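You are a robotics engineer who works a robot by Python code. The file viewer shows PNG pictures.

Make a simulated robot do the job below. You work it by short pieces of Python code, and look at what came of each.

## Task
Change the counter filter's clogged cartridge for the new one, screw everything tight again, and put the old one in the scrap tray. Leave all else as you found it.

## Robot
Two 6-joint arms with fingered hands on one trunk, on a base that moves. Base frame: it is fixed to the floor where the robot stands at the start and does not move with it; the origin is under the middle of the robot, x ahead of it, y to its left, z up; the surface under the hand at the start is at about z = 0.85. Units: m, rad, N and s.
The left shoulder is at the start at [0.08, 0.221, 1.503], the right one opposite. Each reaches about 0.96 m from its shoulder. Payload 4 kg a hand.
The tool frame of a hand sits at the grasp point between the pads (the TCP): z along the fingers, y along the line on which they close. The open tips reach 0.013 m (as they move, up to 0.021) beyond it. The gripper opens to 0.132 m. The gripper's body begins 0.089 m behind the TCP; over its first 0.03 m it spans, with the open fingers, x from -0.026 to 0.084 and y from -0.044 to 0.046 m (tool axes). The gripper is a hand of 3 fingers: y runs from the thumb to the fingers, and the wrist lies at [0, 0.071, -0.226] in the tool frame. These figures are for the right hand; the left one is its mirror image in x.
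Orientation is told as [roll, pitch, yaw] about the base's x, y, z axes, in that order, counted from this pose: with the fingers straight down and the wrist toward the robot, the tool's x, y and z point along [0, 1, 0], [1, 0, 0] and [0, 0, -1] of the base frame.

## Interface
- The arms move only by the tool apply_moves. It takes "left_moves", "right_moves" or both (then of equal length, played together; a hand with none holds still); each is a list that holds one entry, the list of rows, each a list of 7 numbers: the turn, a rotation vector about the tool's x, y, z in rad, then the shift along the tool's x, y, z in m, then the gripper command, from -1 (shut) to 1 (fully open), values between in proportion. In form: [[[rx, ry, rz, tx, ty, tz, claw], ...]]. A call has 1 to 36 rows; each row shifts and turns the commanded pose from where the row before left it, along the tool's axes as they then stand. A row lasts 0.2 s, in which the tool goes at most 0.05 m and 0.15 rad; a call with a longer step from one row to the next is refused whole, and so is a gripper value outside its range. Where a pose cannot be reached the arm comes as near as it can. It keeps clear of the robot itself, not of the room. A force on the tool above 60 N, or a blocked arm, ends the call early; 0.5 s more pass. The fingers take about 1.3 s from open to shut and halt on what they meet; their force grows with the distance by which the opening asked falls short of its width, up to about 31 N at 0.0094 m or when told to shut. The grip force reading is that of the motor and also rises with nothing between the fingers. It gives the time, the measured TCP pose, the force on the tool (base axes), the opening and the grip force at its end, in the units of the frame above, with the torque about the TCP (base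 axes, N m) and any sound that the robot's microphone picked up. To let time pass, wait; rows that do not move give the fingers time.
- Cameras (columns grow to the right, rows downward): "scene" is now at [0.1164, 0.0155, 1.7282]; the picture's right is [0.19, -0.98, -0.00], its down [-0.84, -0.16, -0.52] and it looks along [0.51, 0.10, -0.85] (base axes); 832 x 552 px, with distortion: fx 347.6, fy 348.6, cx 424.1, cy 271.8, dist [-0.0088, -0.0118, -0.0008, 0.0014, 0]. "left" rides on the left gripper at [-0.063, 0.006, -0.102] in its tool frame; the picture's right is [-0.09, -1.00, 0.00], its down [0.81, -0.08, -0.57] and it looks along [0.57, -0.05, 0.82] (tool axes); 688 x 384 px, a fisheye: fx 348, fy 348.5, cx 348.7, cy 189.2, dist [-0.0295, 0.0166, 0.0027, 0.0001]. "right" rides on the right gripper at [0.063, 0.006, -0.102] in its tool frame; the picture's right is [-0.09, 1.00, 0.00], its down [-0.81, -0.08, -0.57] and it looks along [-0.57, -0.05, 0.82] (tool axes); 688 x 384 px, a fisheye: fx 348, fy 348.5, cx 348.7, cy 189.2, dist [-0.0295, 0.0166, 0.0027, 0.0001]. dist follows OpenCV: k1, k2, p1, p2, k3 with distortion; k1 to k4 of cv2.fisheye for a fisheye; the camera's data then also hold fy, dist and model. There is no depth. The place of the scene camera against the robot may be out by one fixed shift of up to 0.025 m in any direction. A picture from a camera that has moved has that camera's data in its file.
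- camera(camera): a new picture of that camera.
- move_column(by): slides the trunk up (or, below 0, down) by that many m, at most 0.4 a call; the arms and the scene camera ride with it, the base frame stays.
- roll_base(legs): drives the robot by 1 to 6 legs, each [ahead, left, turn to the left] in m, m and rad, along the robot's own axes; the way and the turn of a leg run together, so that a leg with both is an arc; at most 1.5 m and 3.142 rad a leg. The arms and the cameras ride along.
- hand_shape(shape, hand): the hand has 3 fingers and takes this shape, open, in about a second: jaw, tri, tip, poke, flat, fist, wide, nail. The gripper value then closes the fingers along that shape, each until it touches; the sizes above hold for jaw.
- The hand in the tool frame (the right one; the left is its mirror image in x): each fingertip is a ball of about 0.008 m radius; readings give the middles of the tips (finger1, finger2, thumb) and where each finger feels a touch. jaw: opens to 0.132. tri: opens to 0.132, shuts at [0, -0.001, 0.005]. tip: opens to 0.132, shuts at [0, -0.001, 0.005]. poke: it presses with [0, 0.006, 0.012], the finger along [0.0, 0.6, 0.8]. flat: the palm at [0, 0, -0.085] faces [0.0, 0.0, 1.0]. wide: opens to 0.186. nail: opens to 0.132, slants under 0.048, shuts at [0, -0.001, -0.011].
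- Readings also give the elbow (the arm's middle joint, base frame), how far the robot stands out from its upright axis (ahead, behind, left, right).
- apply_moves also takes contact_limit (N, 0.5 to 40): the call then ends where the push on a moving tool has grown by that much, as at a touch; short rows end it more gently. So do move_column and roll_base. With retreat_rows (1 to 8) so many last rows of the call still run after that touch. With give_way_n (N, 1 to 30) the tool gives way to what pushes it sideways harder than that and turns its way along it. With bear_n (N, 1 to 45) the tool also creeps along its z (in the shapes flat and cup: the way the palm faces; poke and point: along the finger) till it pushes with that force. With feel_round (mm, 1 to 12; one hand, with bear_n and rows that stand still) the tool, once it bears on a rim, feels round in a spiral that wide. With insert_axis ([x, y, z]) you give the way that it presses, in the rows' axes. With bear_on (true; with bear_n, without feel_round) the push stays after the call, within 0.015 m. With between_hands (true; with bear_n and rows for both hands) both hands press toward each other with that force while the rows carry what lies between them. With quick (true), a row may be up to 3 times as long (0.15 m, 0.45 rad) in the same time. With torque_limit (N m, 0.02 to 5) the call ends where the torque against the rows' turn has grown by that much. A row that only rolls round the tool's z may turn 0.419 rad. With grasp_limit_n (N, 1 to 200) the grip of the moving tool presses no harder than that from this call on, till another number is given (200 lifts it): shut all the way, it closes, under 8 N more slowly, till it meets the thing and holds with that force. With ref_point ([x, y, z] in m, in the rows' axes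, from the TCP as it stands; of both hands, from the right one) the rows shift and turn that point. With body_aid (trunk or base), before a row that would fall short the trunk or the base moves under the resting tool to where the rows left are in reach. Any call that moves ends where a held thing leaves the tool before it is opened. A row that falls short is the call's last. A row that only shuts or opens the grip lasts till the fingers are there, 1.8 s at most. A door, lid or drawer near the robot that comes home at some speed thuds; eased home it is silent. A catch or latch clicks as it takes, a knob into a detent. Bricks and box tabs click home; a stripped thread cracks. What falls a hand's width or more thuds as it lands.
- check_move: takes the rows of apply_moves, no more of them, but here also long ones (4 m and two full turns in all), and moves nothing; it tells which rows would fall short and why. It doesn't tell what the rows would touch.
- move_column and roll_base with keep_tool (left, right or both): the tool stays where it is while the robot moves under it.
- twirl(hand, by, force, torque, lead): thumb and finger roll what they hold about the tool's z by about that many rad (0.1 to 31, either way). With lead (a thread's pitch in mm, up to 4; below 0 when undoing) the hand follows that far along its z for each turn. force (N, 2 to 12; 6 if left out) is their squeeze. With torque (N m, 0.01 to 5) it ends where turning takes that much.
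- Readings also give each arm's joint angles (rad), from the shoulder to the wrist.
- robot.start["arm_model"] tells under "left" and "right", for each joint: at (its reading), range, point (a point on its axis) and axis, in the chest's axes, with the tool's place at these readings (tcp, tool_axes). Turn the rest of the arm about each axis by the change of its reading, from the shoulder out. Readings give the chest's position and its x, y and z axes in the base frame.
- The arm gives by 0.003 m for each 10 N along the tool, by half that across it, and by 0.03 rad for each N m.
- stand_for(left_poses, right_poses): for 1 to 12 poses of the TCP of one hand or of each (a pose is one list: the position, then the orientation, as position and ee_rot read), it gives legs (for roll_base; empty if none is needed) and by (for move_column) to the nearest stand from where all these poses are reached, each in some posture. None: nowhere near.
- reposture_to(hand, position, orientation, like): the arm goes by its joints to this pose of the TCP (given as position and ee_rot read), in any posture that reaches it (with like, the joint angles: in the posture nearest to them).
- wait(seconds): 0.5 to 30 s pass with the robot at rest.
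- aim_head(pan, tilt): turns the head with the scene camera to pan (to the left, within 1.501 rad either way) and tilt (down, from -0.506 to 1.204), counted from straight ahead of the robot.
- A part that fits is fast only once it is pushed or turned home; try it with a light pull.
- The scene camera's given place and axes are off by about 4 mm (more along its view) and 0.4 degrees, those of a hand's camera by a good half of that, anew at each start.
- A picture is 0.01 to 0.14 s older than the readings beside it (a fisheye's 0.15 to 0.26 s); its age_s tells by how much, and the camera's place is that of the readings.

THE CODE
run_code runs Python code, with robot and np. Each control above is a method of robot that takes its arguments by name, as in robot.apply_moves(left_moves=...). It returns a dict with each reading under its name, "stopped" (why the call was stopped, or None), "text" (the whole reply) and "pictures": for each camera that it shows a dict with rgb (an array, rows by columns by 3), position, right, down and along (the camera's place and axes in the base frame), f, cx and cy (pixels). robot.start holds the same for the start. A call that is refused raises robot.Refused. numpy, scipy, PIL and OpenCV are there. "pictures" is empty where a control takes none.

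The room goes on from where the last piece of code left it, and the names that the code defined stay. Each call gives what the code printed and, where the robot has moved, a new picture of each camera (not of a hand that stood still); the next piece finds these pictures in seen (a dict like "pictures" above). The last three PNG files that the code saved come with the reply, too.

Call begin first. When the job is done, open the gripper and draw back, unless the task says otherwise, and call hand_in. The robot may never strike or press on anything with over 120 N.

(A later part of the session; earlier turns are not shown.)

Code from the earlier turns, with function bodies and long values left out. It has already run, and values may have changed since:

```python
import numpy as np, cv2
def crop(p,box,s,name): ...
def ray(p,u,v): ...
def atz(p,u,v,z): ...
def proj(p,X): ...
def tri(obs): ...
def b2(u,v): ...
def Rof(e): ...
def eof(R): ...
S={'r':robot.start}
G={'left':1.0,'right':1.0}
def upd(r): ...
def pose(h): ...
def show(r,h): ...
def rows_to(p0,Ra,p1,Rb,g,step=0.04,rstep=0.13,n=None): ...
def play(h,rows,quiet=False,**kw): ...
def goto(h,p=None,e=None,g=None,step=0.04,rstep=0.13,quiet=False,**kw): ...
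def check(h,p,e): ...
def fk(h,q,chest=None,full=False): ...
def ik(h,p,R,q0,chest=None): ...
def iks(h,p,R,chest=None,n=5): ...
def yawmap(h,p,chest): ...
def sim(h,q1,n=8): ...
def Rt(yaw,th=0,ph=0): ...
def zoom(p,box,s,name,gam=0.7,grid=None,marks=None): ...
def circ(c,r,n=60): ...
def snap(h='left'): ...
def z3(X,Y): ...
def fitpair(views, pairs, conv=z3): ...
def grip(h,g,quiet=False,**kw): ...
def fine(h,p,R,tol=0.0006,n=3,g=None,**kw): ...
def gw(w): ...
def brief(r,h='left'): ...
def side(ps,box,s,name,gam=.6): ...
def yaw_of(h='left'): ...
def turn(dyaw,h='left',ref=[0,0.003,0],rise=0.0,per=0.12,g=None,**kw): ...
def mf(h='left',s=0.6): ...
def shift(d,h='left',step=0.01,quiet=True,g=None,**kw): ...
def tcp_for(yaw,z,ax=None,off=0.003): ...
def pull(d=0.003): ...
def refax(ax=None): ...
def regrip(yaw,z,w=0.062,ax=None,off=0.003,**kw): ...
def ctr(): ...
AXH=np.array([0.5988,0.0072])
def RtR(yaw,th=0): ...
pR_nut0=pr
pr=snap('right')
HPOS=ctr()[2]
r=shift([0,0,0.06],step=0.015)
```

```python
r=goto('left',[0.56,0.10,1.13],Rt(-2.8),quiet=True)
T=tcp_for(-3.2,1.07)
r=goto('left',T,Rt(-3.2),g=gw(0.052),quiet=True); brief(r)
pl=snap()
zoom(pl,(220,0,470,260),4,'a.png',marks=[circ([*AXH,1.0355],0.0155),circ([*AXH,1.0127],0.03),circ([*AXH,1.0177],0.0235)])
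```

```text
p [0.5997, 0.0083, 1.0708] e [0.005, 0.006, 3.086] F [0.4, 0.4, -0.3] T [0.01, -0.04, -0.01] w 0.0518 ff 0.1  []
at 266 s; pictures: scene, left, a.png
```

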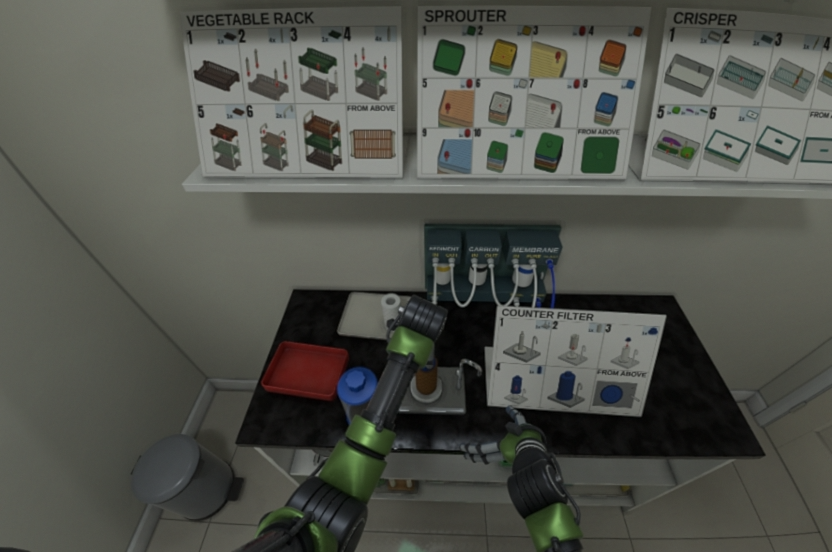

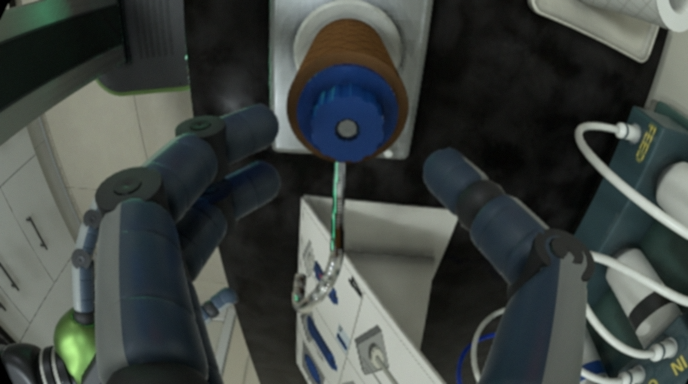

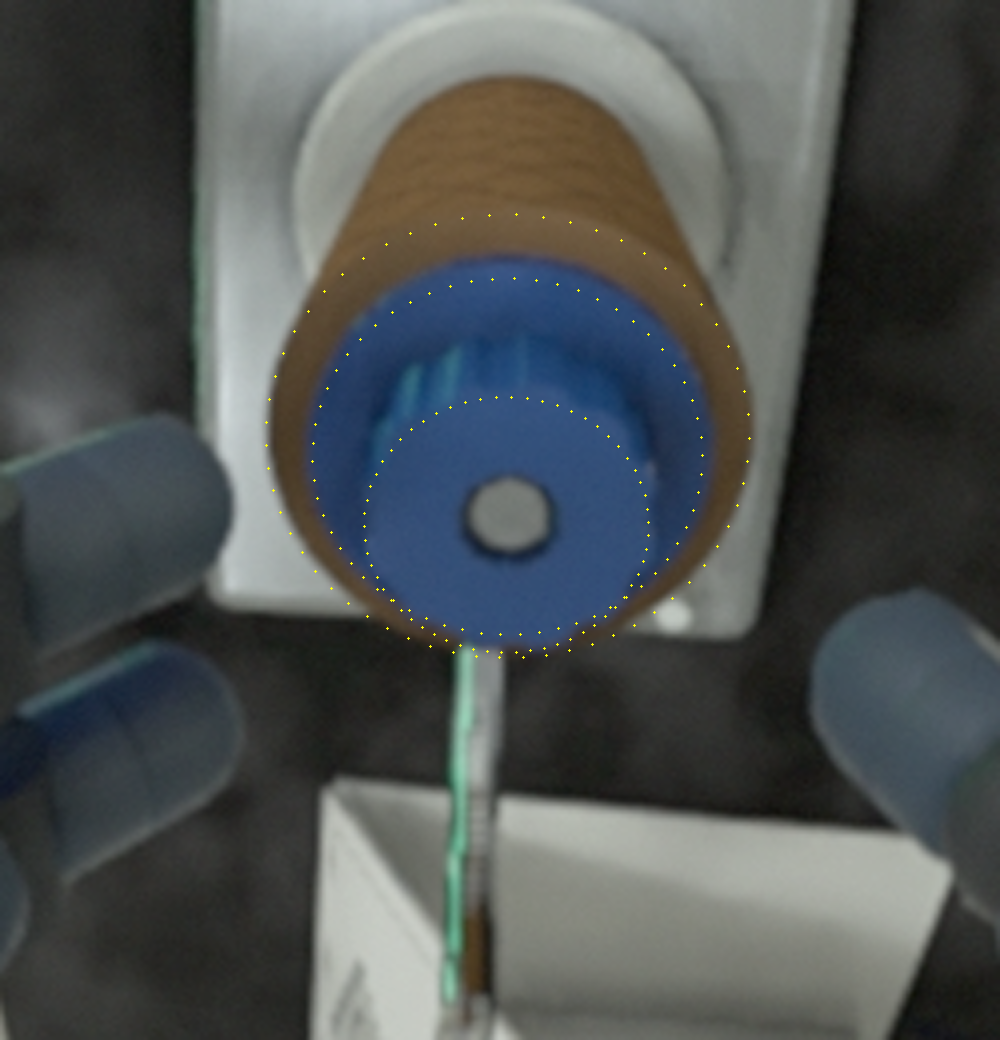

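```python
pL_nut0=pl
T=tcp_for(-3.2,1.033)
r=goto('left',T,Rt(-3.2),step=0.01,contact_limit=5,quiet=True); brief(r)
r=grip('left',-1,quiet=True); brief(r); print(ctr(),r.get('left_touch'))
pa=snap()
def mt(h='left',n=3):
    return np.mean([upd(robot.wait(seconds=0.5))[h+'_wrist_torque'] for _ in range(n)],0)
y00=yaw_of()
for i in range(8):
    r=turn(0.06,ref=refax(),per=0.03,torque_limit=0.9); brief(r)
    if r['stopped']: break
pb=snap(); side([pa,pb],(260,80,430,250),4,'a.png')
```

```text
p [0.6032, 0.0077, 1.033] e [-0.005, -0.001, 3.079] F [0.0, -0.3, 0.2] T [0.02, 0.01, 0.03] w 0.0518 ff 0.1  []
p [0.6035, 0.0075, 1.0333] e [-0.005, -0.003, 3.078] F [1.1, -0.1, 1.4] T [-0.02, 0.23, -0.02] w 0.0266 ff 31.1  []
(array([-0.0004,  0.0069]), np.float64(0.015234137826691006), array([0.5966, 0.0084])) [[-0.0079, 0.0278, 0.014], [0.0074, 0.0271, 0.0144], [-0.0037, -0.0168, 0.0127]]
p [0.6032, 0.0079, 1.0332] e [-0.005, -0.004, 3.137] F [3.0, -1.4, 0.6] T [-0.02, 0.16, -0.03] w 0.0273 ff 30.5  []
p [0.6029, 0.0082, 1.0332] e [-0.004, -0.003, -3.082] F [3.8, 0.2, -0.3] T [-0.01, 0.17, -0.06] w 0.0273 ff 31.1  []
p [0.6032, 0.0081, 1.0336] e [-0.002, -0.006, -3.023] F [2.6, -0.9, -0.3] T [-0.03, 0.14, -0.01] w 0.0273 ff 30.9  []
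p [0.6032, 0.0085, 1.0337] e [0.004, -0.004, -2.962] F [3.3, -1.9, -0.3] T [-0.07, 0.18, -0.04] w 0.0273 ff 31.0  []
p [0.6033, 0.0078, 1.0318] e [0.002, -0.008, -2.9] F [2.1, -1.3, 2.1] T [-0.02, 0.01, 0.0] w 0.0275 ff 31.2  []
p [0.6034, 0.0081, 1.0319] e [0.003, -0.005, -2.845] F [0.8, -2.1, 0.9] T [-0.12, 0.15, -0.03] w 0.0275 ff 30.9  []
p [0.6039, 0.0097, 1.0342] e [0.0, -0.005, -2.783] F [2.7, -3.0, -0.5] T [-0.15, 0.14, -0.06] w 0.0275 ff 30.8  []
p [0.604, 0.0099, 1.0342] e [-0.002, -0.007, -2.722] F [0.1, -1.6, 0.2] T [-0.03, 0.06, -0.04] w 0.0276 ff 30.9  []
at 277 s; pictures: scene, left, a.png
```

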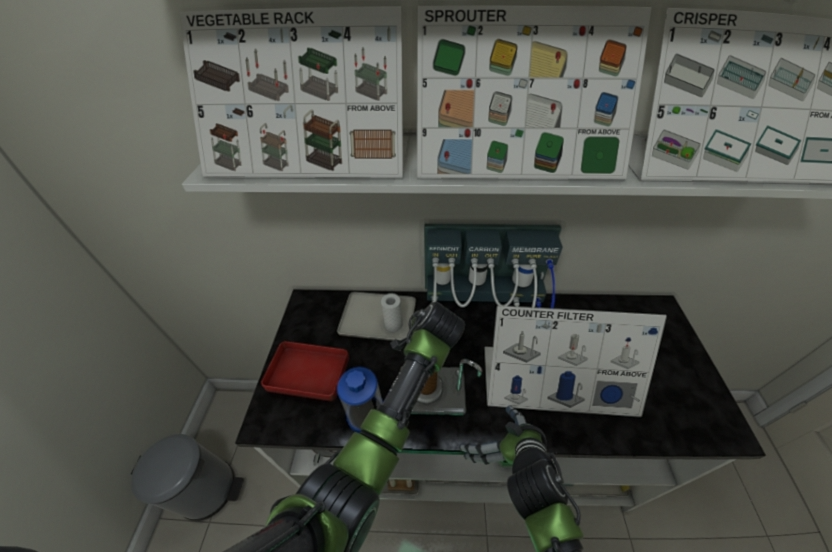

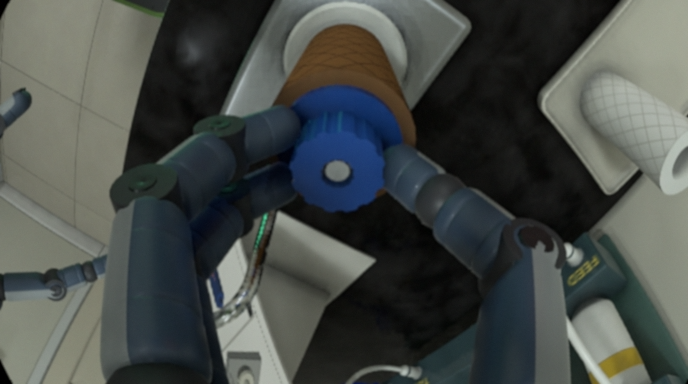

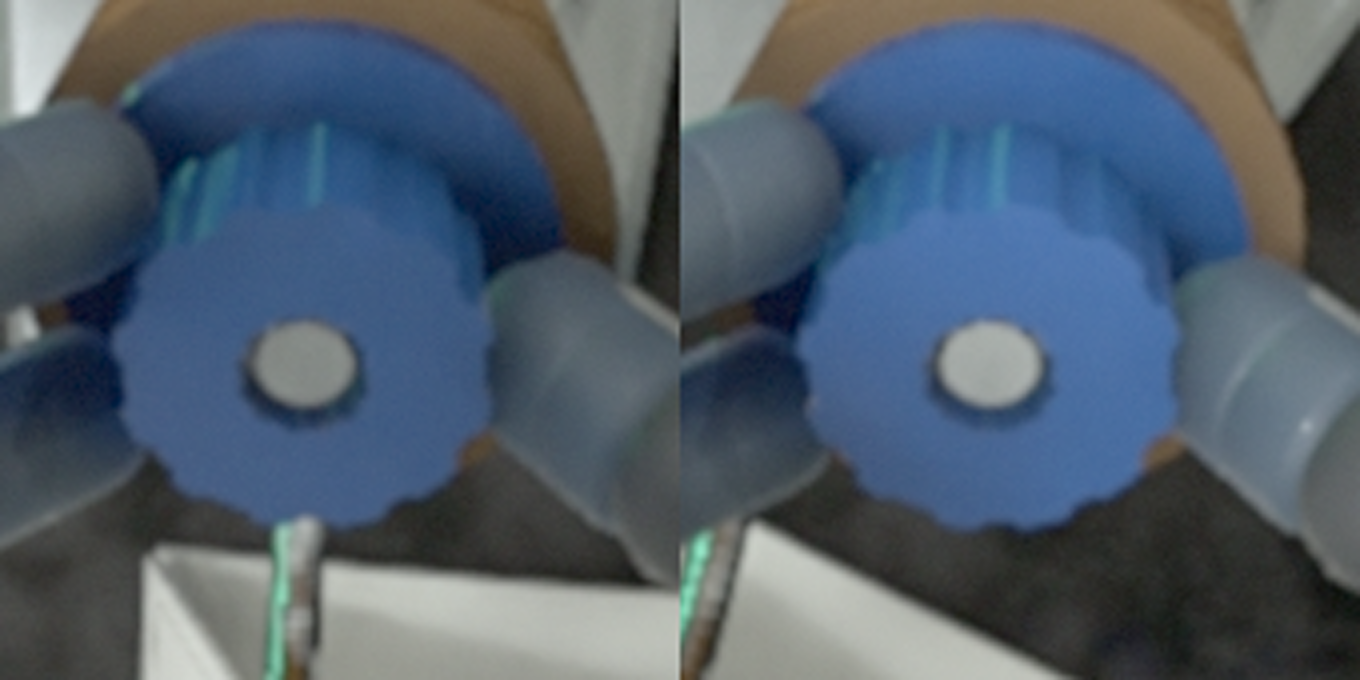

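```python
r=turn(-1.75-yaw_of(),ref=refax(),torque_limit=0.4,rise=0.0003); brief(r)
totn=yaw_of()-y00; print(totn,ctr())
for k in range(4):
    r=regrip(-3.25,1.0345+totn*0.0003,w=0.048,off=0.0035,grasp_limit_n=15); brief(r); print('  ctr',ctr(),r.get('left_touch'))
    y0=yaw_of(); r=turn(-1.72-y0,ref=refax(),torque_limit=0.4,rise=0.0005); brief(r); totn+=yaw_of()-y0; print('total',totn,ctr())
    f0,f1=pull(0.003)
    if f1[2]>-2.0: break
pr=snap('right'); side([pR_nut0,pr],(330,240,430,340),6,'a.png')
```

```text
p [0.6001, 0.0136, 1.0324] e [0.004, 0.0, -1.753] F [4.9, -1.5, 0.0] T [-0.33, -0.02, 0.01] w 0.0275 ff 31.2  []
1.4521853071795865 (array([-0.001 ,  0.0061]), np.float64(0.01573018425398395), array([0.5981, 0.0078]))
p [0.6007, 0.0065, 1.0347] e [-0.006, 0.0, 3.039] F [0.4, 0.0, -0.3] T [0.04, 0.02, -0.03] w 0.0233 ff 10.7  []
  ctr (array([-0.001,  0.002]), np.float64(0.013831526566902883), array([0.5988, 0.0077])) [[-0.0103, 0.016, 0.0046], [0.0095, 0.014, 0.0055], [-0.0023, -0.0128, 0.004]]
p [0.6008, 0.0101, 1.0346] e [0.0, 0.004, -1.719] F [3.3, 2.5, 0.3] T [0.0, -0.02, -0.04] w 0.0235 ff 14.7  []
total 2.9773706143591725 (array([-0.0011,  0.0013]), np.float64(0.013679393735956513), array([0.5995, 0.0089]))
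  pull: F [ 2.83  2.16 -0.26] -> [ 3.69  1.17 -3.92] dz 0.0004
p [0.6024, 0.0052, 1.0361] e [0.002, -0.008, 3.027] F [-1.2, -0.6, -0.7] T [-0.01, 0.09, -0.01] w 0.0264 ff 10.8  []
  ctr (array([-0.0026,  0.0034]), np.float64(0.013707659322187305), array([0.5993, 0.0082])) [[-0.0085, 0.0171, 0.0045], [0.0086, 0.0152, 0.0069], [-0.0023, -0.013, 0.0029]]
p [0.6007, 0.0118, 1.0355] e [-0.004, 0.001, -1.717] F [0.7, -0.6, 2.1] T [-0.07, -0.06, -0.01] w 0.0244 ff 10.3  []
total 4.5165559215387585 (array([-0.0019,  0.003 ]), np.float64(0.013317584490215303), array([0.5983, 0.0091]))
  pull: F [ 0.79 -0.27  1.99] -> [-0.06 -1.15 -7.22] dz 0.0012
p [0.6018, 0.0072, 1.0352] e [-0.003, -0.001, 3.033] F [-1.3, 0.0, -0.5] T [0.06, 0.22, -0.01] w 0.0278 ff 15.1  []
  ctr (array([0.0008, 0.0047]), np.float64(0.015881994503378707), array([0.5971, 0.0069])) [[-0.0063, 0.0248, 0.0146], [0.0067, 0.0237, 0.0151], [-0.0023, -0.0134, 0.0035]]
p [0.6004, 0.011, 1.0356] e [0.003, -0.003, -1.723] F [1.9, 2.2, -1.8] T [-0.08, 0.02, -0.06] w 0.027 ff 15.2  []
total 6.0437412287183445 (array([-0.001 ,  0.0042]), np.float64(0.015389611724317243), array([0.5987, 0.007 ]))
  pull: F [ 3.16  2.62 -2.27] -> [ 2.26  3.12 -3.88] dz 0.0
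p [0.6025, 0.0076, 1.0367] e [0.003, 0.002, 3.034] F [1.3, -0.5, -0.1] T [0.0, 0.02, -0.04] w 0.0266 ff 15.4  []
  ctr (array([0.0005, 0.0028]), np.float64(0.013873508889973317), array([0.5997, 0.0074])) [[-0.0093, 0.016, 0.0052], [0.009, 0.0156, 0.005], [-0.0001, -0.0119, 0.0032]]
p [0.5994, 0.0117, 1.036] e [0.008, 0.005, -1.72] F [0.3, 2.6, 0.3] T [-0.01, 0.04, -0.04] w 0.0258 ff 15.3  []
total 7.572926535897931 (array([0.0003, 0.0022]), np.float64(0.013322010159377624), array([0.5994, 0.0095]))
  pull: F [1.54 2.44 0.51] -> [ 1.92  2.35 -4.09] dz 0.0004
at 328 s; pictures: scene, left, a.png
```

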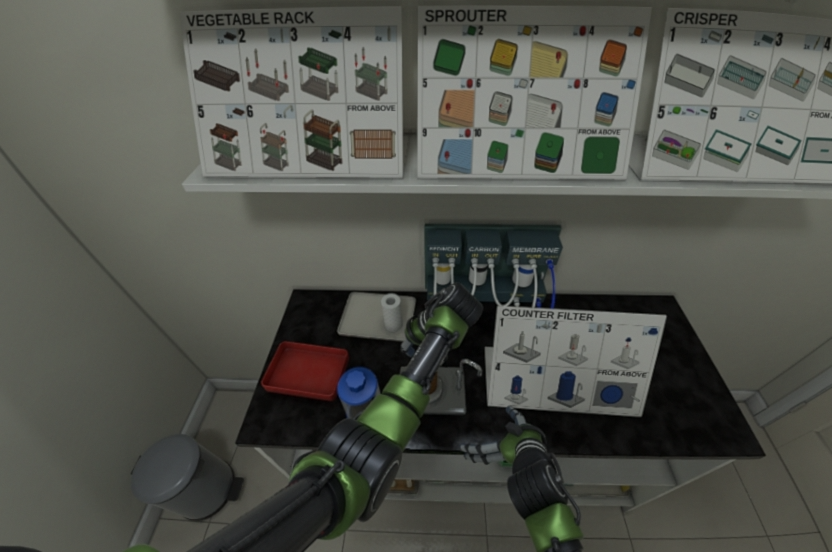

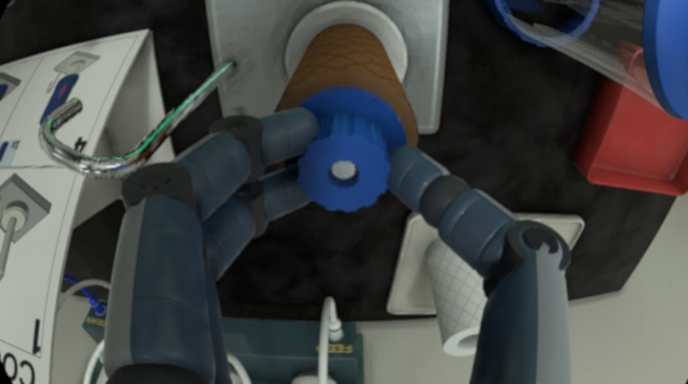

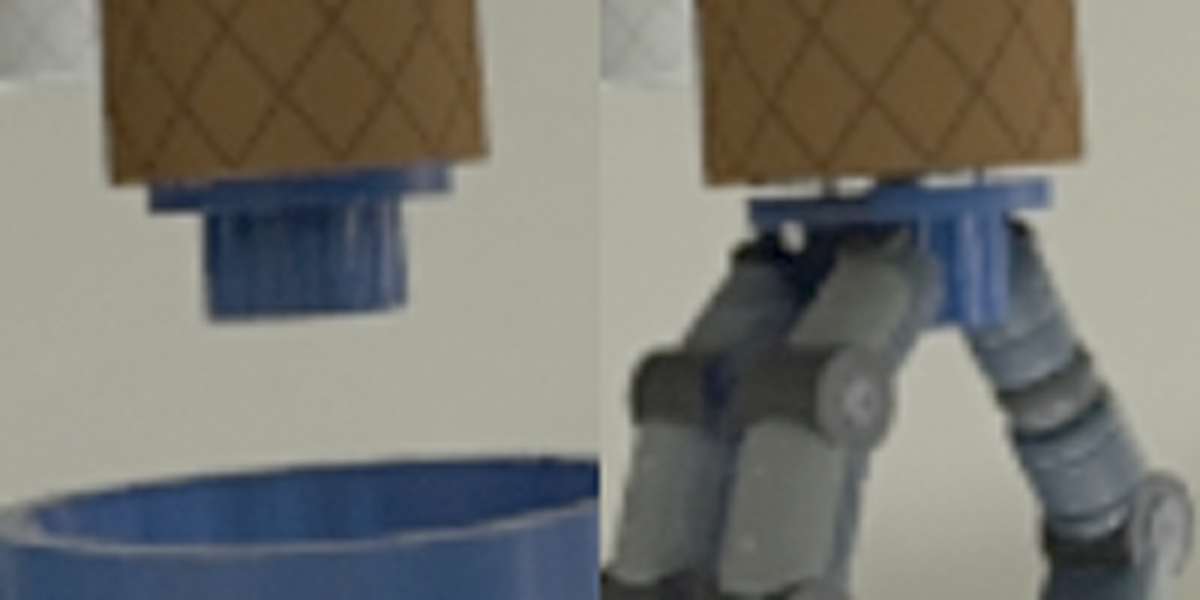

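```python
free=False
for k in range(7):
    r=regrip(-3.25,1.0355+totn*0.00032,w=0.046,off=0.003,grasp_limit_n=15); upd(robot.wait(seconds=0.5)); print('  ctr',ctr(),S['r'].get('left_touch'))
    y0=yaw_of(); r=turn(-1.72-y0,ref=refax(),torque_limit=0.4,rise=0.0005); brief(r); totn+=yaw_of()-y0; print('total',totn)
    f0,f1=pull(0.004)
    if f1[2]>-1.5: free=True; break
print(free)
pr=snap('right'); side([pR_nut0,pr],(330,240,430,340),6,'a.png')
```

```text
ctr (array([-0.0004,  0.0016]), np.float64(0.014349727072826363), array([0.5986, 0.0083])) [[-0.0082, 0.0162, 0.0045], [0.01, 0.014, 0.004], [-0.0003, -0.0132, 0.0029]]
p [0.6007, 0.0095, 1.0389] e [0.004, 0.007, -1.716] F [2.6, 3.7, 0.9] T [-0.04, -0.01, -0.06] w 0.0258 ff 14.8  []
total 9.111111843077518
  pull: F [1.91 4.33 0.5 ] -> [ 3.72  3.13 -6.12] dz 0.0012
  ctr (array([-0.0016,  0.0017]), np.float64(0.014552060588231806), array([0.5993, 0.0091])) [[-0.009, 0.0149, 0.0036], [0.0083, 0.0153, 0.005], [-0.0008, -0.0134, 0.0027]]
p [0.6005, 0.0094, 1.0395] e [0.002, -0.007, -1.719] F [4.2, 4.1, 0.3] T [0.01, 0.01, -0.04] w 0.0255 ff 14.7  []
total 10.649297150257105
  pull: F [ 4.21  4.17 -0.07] -> [ 3.03  3.9  -7.92] dz 0.0007
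  ctr (array([-0.0011,  0.0059]), np.float64(0.014210135001044486), array([0.5962, 0.0086])) [[-0.0088, 0.0204, 0.0052], [0.0071, 0.0192, 0.0052], [-0.0006, -0.0097, 0.0035]]
p [0.6012, 0.0143, 1.0389] e [-0.002, 0.0, -1.722] F [1.9, 7.1, 1.3] T [0.01, -0.02, -0.05] w 0.0242 ff 14.7  []
total 12.175482457436692
  pull: F [0.97 7.74 1.95] -> [ 2.01  6.61 -6.19] dz 0.0011
  ctr (array([-0.0038,  0.005 ]), np.float64(0.01401698987649785), array([0.5958, 0.0104])) [[-0.0091, 0.0193, 0.0056], [0.0061, 0.0162, 0.0045], [-0.0012, -0.0108, 0.0032]]
p [0.6014, 0.0125, 1.038] e [-0.004, 0.003, -1.715] F [1.9, 7.0, 0.7] T [0.03, -0.03, -0.08] w 0.0231 ff 15.1  []
total 13.712667764616278
  pull: F [2.02 7.74 0.01] -> [ 2.41  6.38 -5.31] dz 0.0024
  ctr (array([-0.0049,  0.0065]), np.float64(0.013912148107155572), array([0.5981, 0.0093])) [[-0.0089, 0.0224, 0.0059], [0.0063, 0.0164, 0.005], [-0.0024, -0.0089, 0.0032]]
p [0.6017, 0.0146, 1.0392] e [-0.002, -0.003, -1.717] F [4.4, 4.0, 0.2] T [0.01, 0.01, -0.03] w 0.0227 ff 15.2  []
total 15.252853071795863
  pull: F [4.72 3.35 0.1 ] -> [ 4.41  2.68 -5.37] dz 0.0011
  ctr (array([-0.0025,  0.0044]), np.float64(0.013444055460741938), array([0.5954, 0.0084])) [[-0.0088, 0.019, 0.0047], [0.0077, 0.0179, 0.0052], [-0.0011, -0.0117, 0.0034]]
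p [0.6007, 0.0125, 1.0402] e [-0.003, -0.007, -1.715] F [-3.8, 6.0, -0.1] T [0.03, 0.01, -0.05] w 0.0229 ff 14.9  []
total 16.79703837897545
  pull: F [-3.68  5.36  0.25] -> [-3.21  5.84 -6.93] dz 0.0013
  ctr (array([-0.0038,  0.0056]), np.float64(0.013661355567234156), array([0.5969, 0.0092])) [[-0.0078, 0.0215, 0.0047], [0.0068, 0.0156, 0.006], [-0.0005, -0.0108, 0.0028]]
p [0.602, 0.0152, 1.0409] e [0.004, -0.007, -1.718] F [1.2, 5.5, 0.1] T [0.01, 0.0, -0.06] w 0.0243 ff 15.2  []
total 18.333223686155037
  pull: F [ 1.32  5.86 -0.1 ] -> [ 3.57  6.12 -5.9 ] dz 0.0022
False
at 427 s; pictures: scene, left, a.png
```

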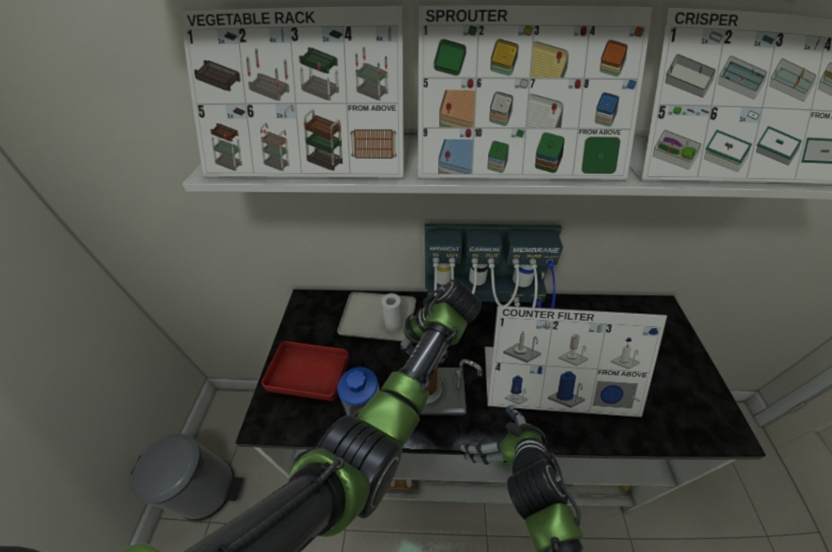

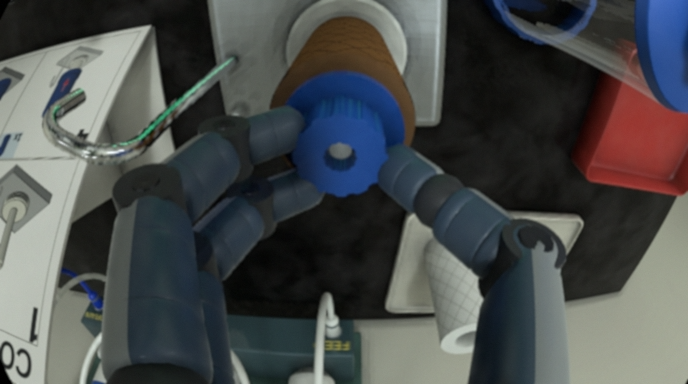

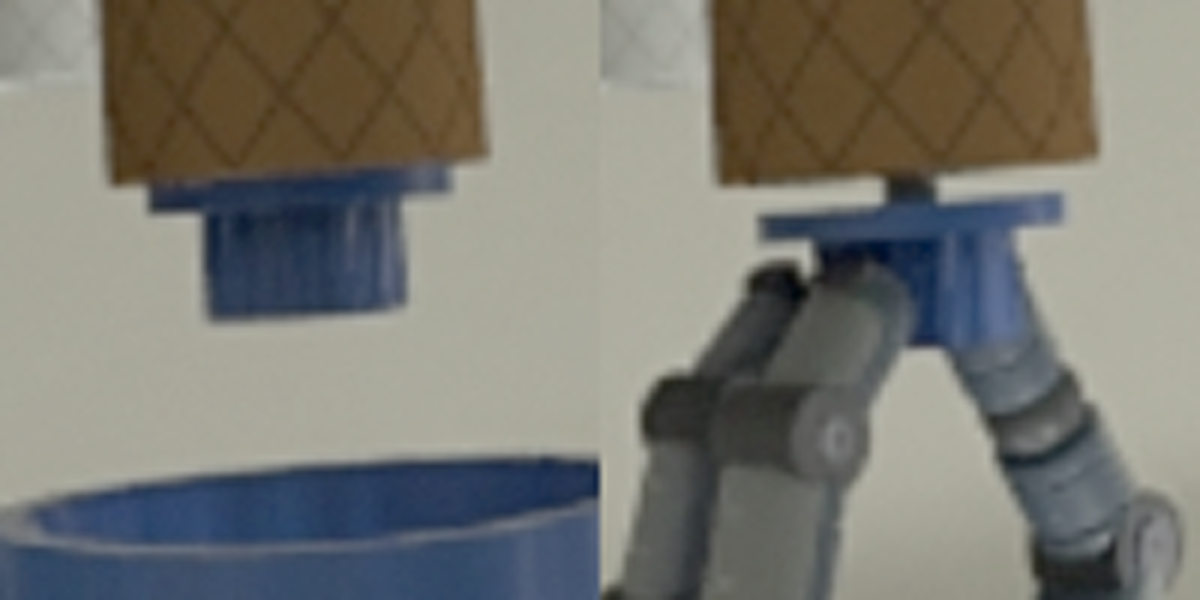

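```python
grip('left',gw(0.05),quiet=True)
shift([0,0,0.035])
def blue_center(p,z,r,guess):
    pass
obs=[]
for i,yw in enumerate([-1.85,-3.2]):
    r=goto('left',tcp_for(yw,1.075),Rt(yw),quiet=True)
    pl=snap(); obs.append(pl)
    zoom(pl,(280,50,420,190),6,'ab'[i]+'.png',marks=[circ([*AXH,1.0402],0.0155),circ([*AXH,1.0402],0.005,20),circ([*AXH,1.0127],0.03),circ([*AXH,0.888],0.043)])
```

```text
at 435 s; pictures: scene, left, a.png, b.png
```

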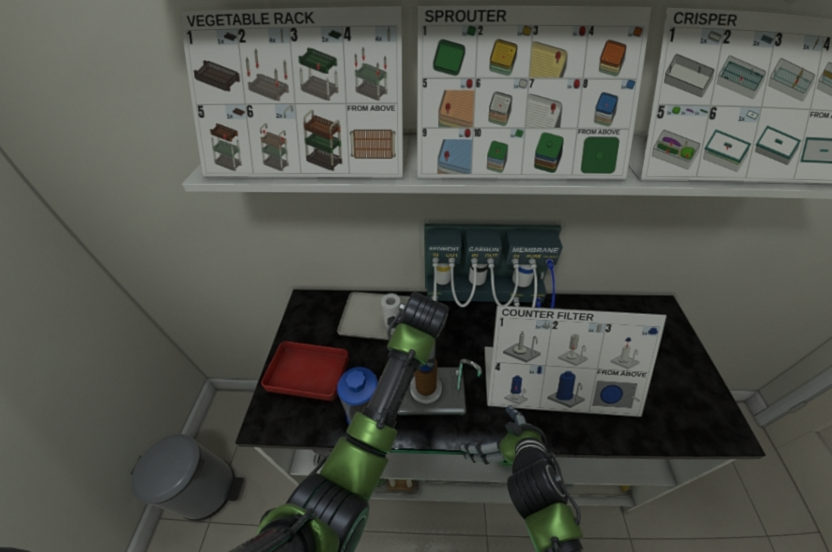

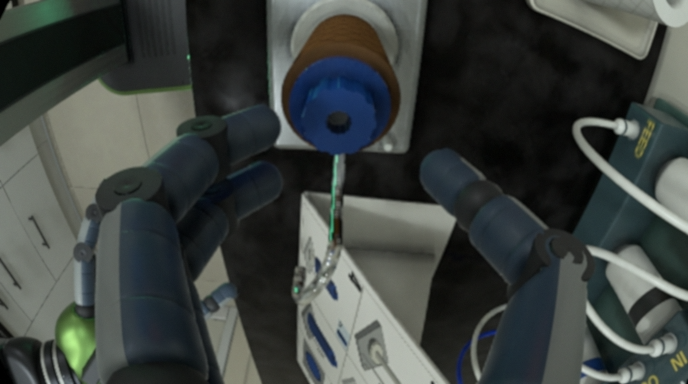

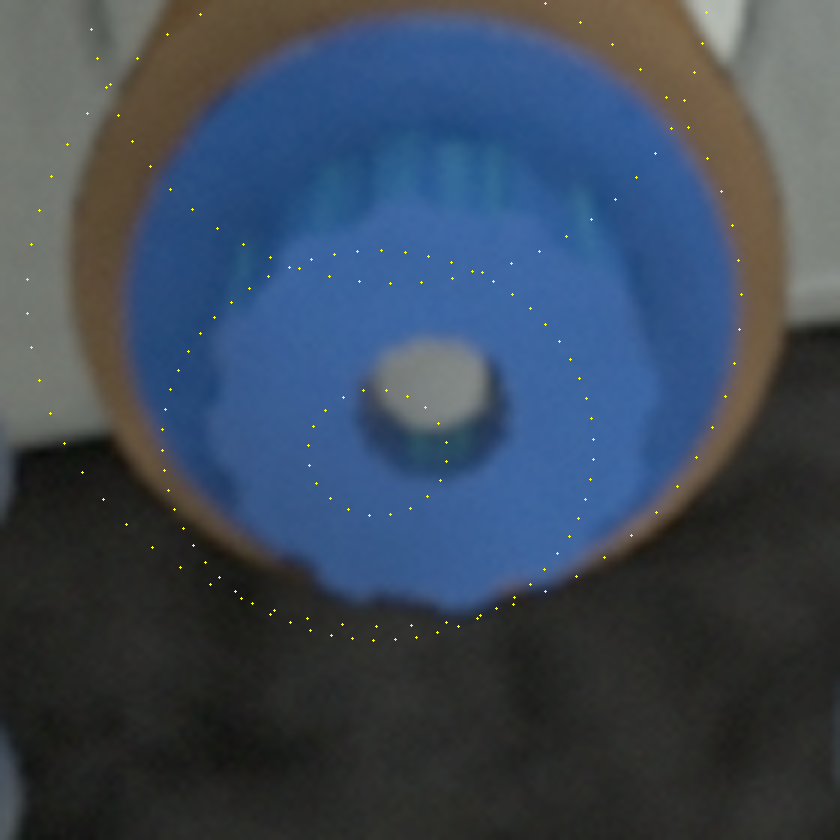

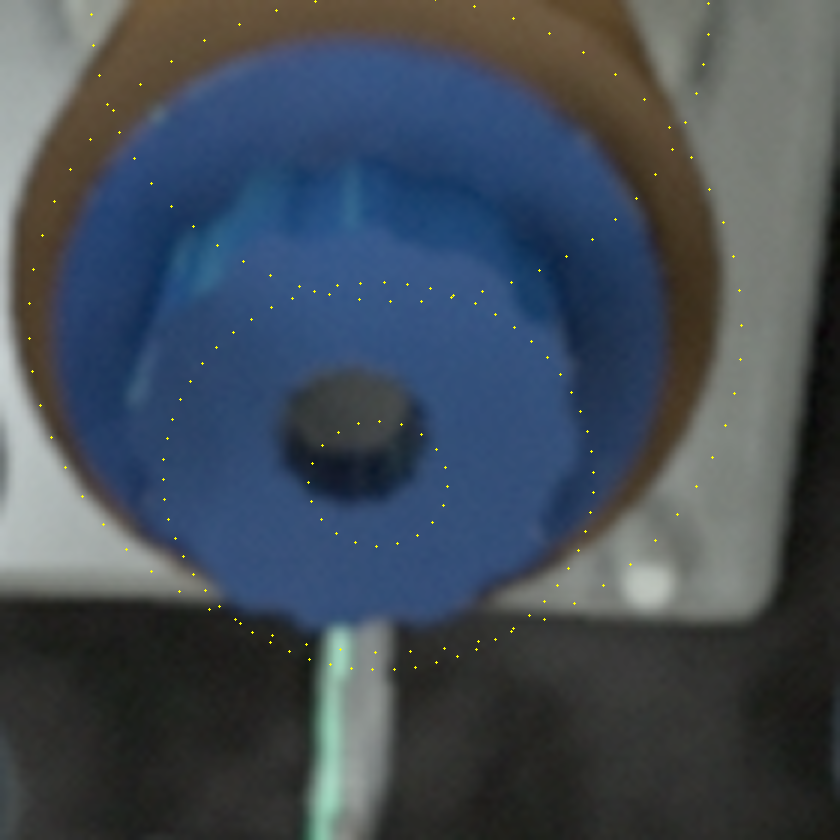

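```python
def zz(box,s,X,Y): return (box[0]+(X+.5)/s-.5,box[1]+(Y+.5)/s-.5)
bx=(280,50)
X,res=tri([(obs[0],*zz(bx,6,433,407)),(obs[1],*zz(bx,6,353,436))]); print(X,res)
print(atz(obs[0],*zz(bx,6,433,407),1.0402),atz(obs[1],*zz(bx,6,353,436),1.0402))
print('stud',tri([(obs[0],*zz(bx,6,432,382)),(obs[1],*zz(bx,6,353,411))]))
print('old',atz(pL_nut0,*zz((220,0),4,510,517),1.0355))
pr=snap('right'); side([pR_nut0,pr],(230,30,480,330),3,'a.png')
```

```text
[0.5966 0.0113 1.0399] [0.0006416228155346199, 0.0006416228155347714]
[0.596  0.0118 1.0402] [0.597  0.0109 1.0402]
stud (array([0.5965, 0.0113, 1.0355]), [0.0006091306772591144, 0.0006091306772590805])
old [0.5992 0.0087 1.0355]
at 435 s; pictures: scene, a.png
```

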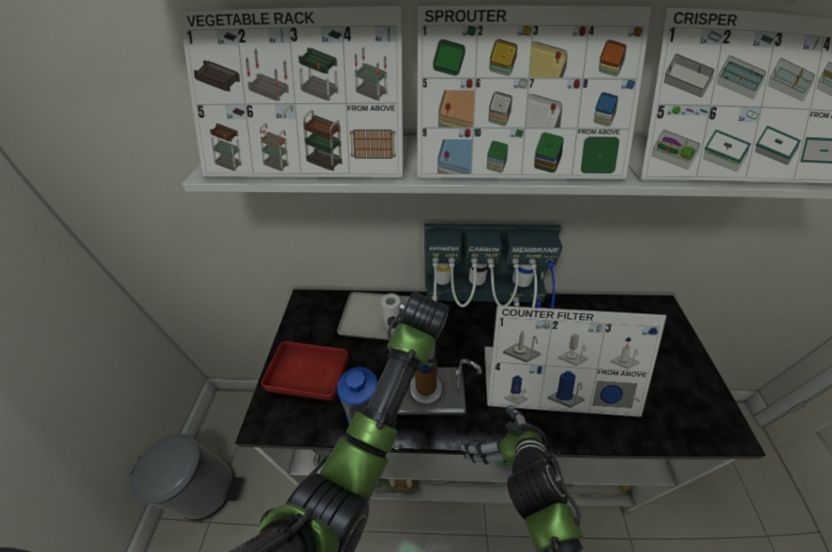

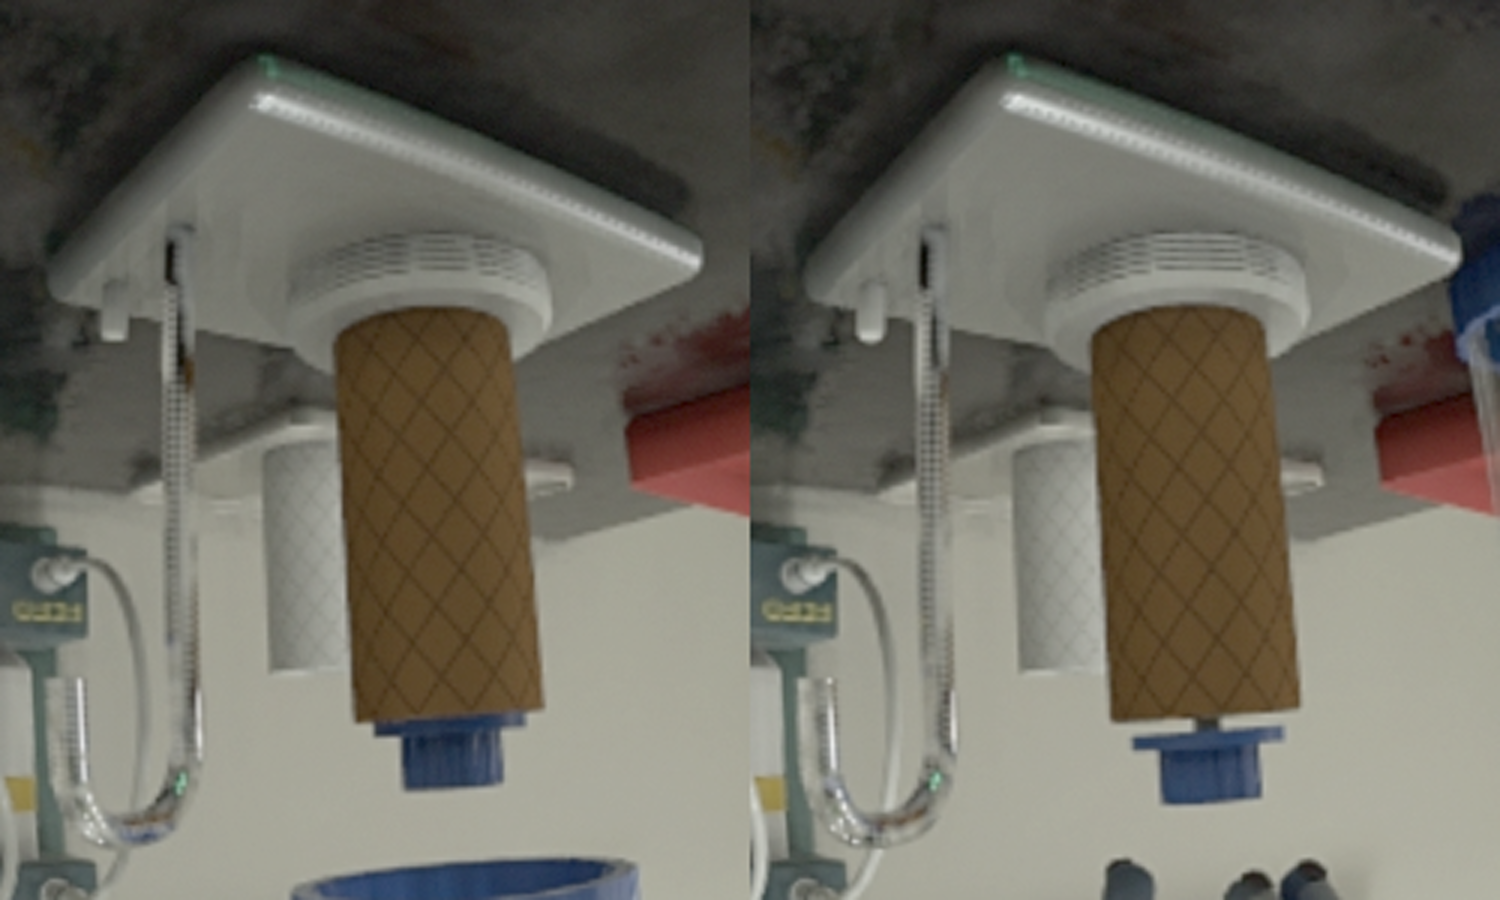

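```python
AXH=np.array([0.5963,0.0107])
upd(robot.hand_shape(shape='tip',hand='left')); G['left']=1.0
yw=-2.9
r=goto('left',tcp_for(yw,1.07,off=0.002),Rt(yw),g=gw(0.046),quiet=True)
r=goto('left',tcp_for(yw,1.039,off=0.002),Rt(yw),step=0.01,quiet=True); brief(r)
e_=tcp_for(yw,1.039,off=0.002)-pose('left')[0]; print(e_)
if np.linalg.norm(e_)>0.001: brief(shift(e_*0.6))
r=upd(robot.twirl(hand='left',by=-6.28,force=6,lead=-1.5)); show(r,'left')
pr=snap('right'); side([pR_nut0,pr],(330,240,430,340),6,'a.png')
```

```text
p [0.5966, 0.0091, 1.0372] e [-0.002, 0.002, -2.903] F [0.7, -0.5, 0.0] T [-0.01, -0.01, 0.04] w 0.0459 ff 0.1  []
[0.0016 0.0021 0.0018]
p [0.5984, 0.011, 1.0404] e [0.0, 0.002, -2.903] F [0.3, -0.5, -1.2] T [-0.02, 0.01, 0.02] w 0.0459 ff 0.1  []
position [0.5965, 0.0112, 1.0418] | ee_rot [0.007, 0.004, -1.861] | force [-0.6, 0.0, -0.7] | mean force [-0.2, -0.31, -0.1] | wrist_torque [0.02, 0.02, 0.04] | width 0.0377 | finger_force 0.1 | joint angles [-0.513, 0.527, 0.0, 1.136, -0.702, -1.78, -1.456] | stopped: None
   > fingers rolled: -6.283
   > strokes: 6
at 496 s; pictures: scene, left, a.png
```

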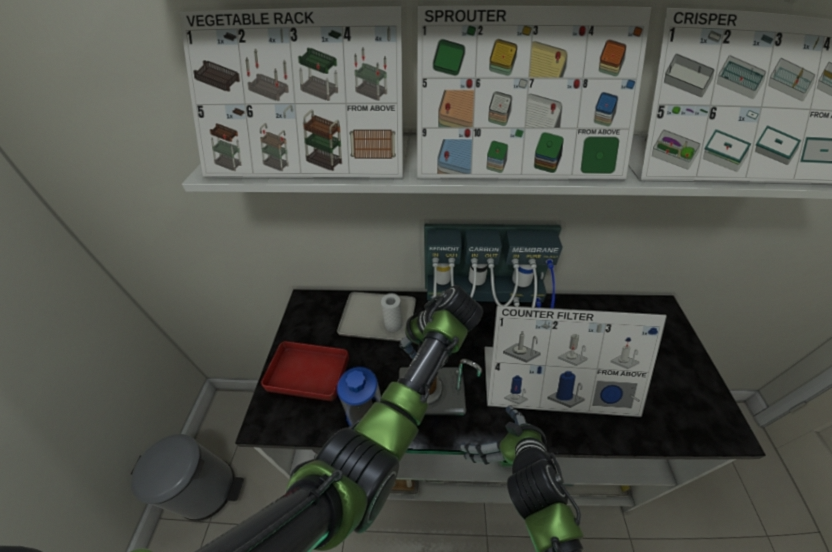

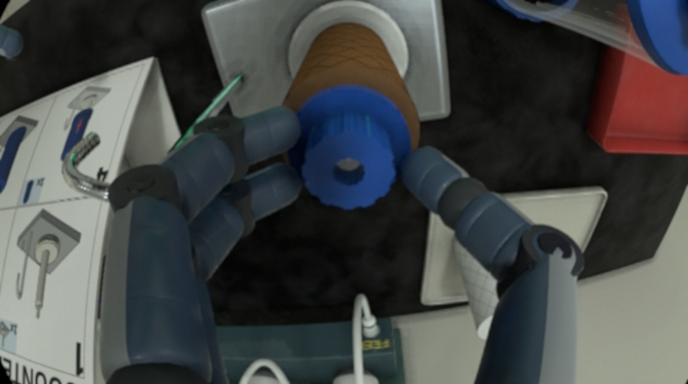

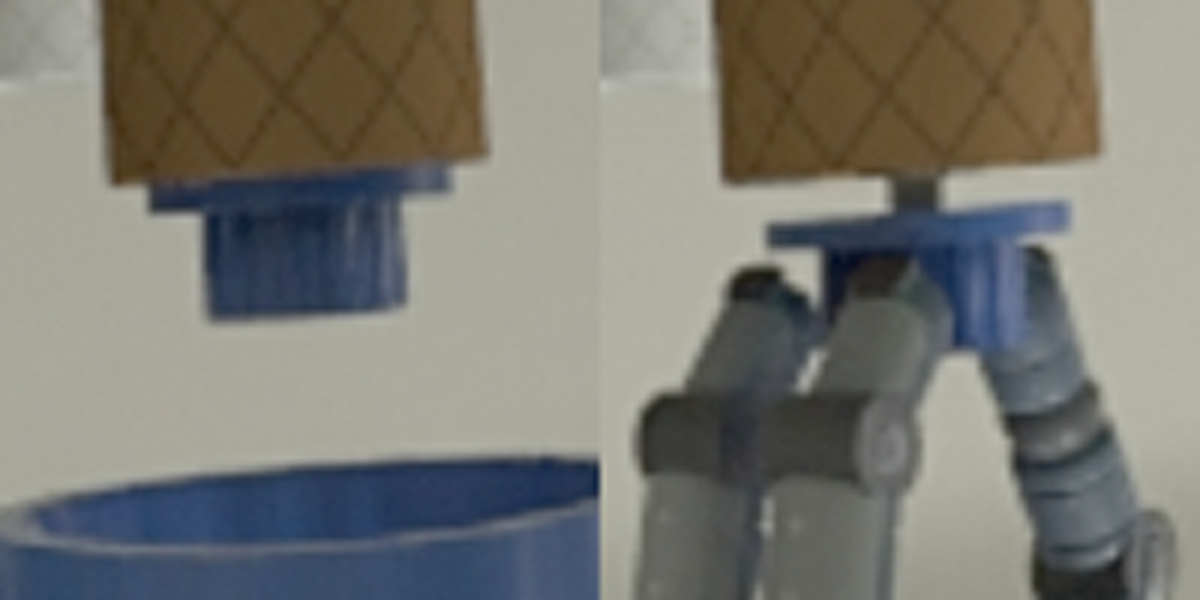

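```python
totn+=6.283
grip('left',gw(0.044),quiet=True)
r=turn(-3.0-yaw_of(),ref=[0,0.002,0]); brief(r)
r=upd(robot.twirl(hand='left',by=-15.7,force=6,lead=-1.5)); show(r,'left')
pr=snap('right'); side([pR_nut0,pr],(330,240,430,340),6,'a.png')
```

```text
p [0.5984, 0.0091, 1.0422] e [-0.004, 0.005, -3.0] F [-0.3, -0.1, -0.7] T [0.0, 0.02, 0.03] w 0.0448 ff 0.1  []
position [0.596, 0.0098, 1.0487] | ee_rot [0.006, 0.008, -1.777] | force [0.5, 0.5, 0.6] | wrist_torque [0.02, -0.01, 0.03] | width 0.0235 | finger_force 6.3 | touch [[-0.0067, 0.0157, 0.0052], [0.0066, 0.0146, 0.0055], [0.0, -0.0141, 0.0034]] | joint angles [-0.513, 0.55, 0.0, 1.117, -0.698, -1.838, -1.393] | stopped: it has come off its thread and is still held
   > fingers rolled: -2.269
   > strokes: 2
   > stopped: it has come off its thread and is still held
at 515 s; pictures: scene, left, a.png
```

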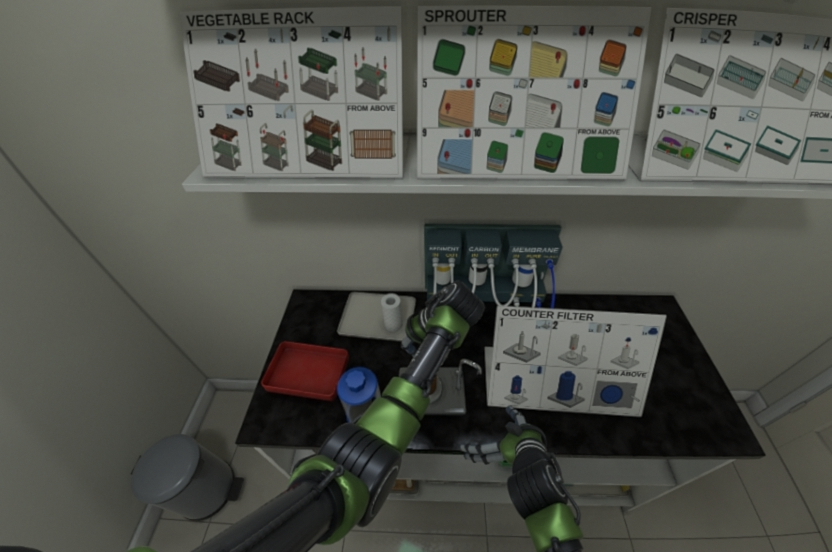

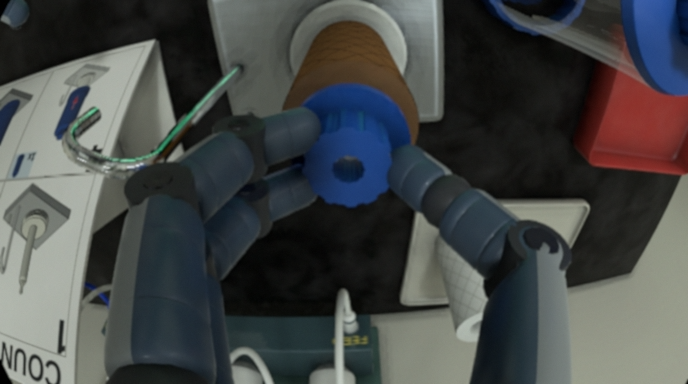

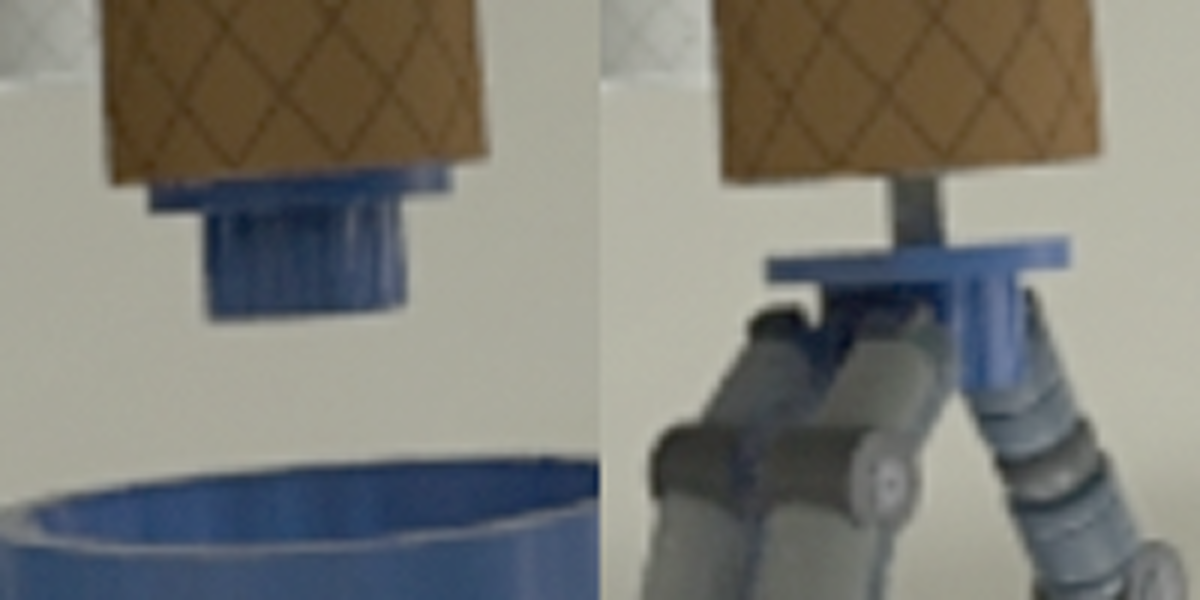

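```python
print(ctr()); NUTOFF=pose('left')
r=play('left',[[0,0,0,0,0,0,-1]]*2,quiet=True,grasp_limit_n=12); brief(r); print(ctr())
r=shift([0,0,0.04],step=0.005,contact_limit=4); brief(r)
pRstud=snap('right')
RPOSE=pose('right')
r=goto('right',[0.39,-0.19,0.98],RtR(2.25,0.7),quiet=True)
print(ik('left',np.array([0.485,0.0,0.875]),Rt(-2.4),S['r']['left_joint angles']))
r=goto('left',[0.485,0.0,1.08],Rt(-2.4),step=0.025,quiet=True); brief(r)
r=goto('left',[0.485,0.0,0.93],Rt(-2.4),step=0.025,quiet=True); brief(r)
zoom(pRstud,(330,220,430,350),6,'a.png')
```

```text
(array([-0.0002,  0.0019]), np.float64(0.013244985366788878), array([0.5954, 0.008 ]))
p [0.596, 0.0101, 1.0487] e [0.006, 0.008, -1.777] F [0.3, 1.0, 0.3] T [0.03, 0.0, -0.05] w 0.023 ff 11.9  []
(array([-0.0002,  0.0023]), np.float64(0.012928181011405759), array([0.5953, 0.0079]))
p [0.5965, 0.0085, 1.0896] e [0.006, 0.008, -1.777] F [-0.4, 0.3, 0.1] T [0.0, -0.01, 0.0] w 0.0229 ff 12.0  []
(array([-0.6476,  0.2287,  0.    ,  1.0871, -0.7247, -1.2605, -1.5419]), 3.66341795025202e-14)
p [0.4816, -0.0018, 1.0801] e [0.001, 0.004, -2.399] F [0.2, 0.3, -1.2] T [0.0, 0.0, 0.03] w 0.0229 ff 12.3  []
p [0.486, -0.0021, 0.9315] e [0.0, 0.0, -2.399] F [0.4, -0.4, -0.6] T [-0.02, 0.01, -0.02] w 0.0229 ff 12.2  []
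at 523 s; pictures: scene, right, left, a.png
```

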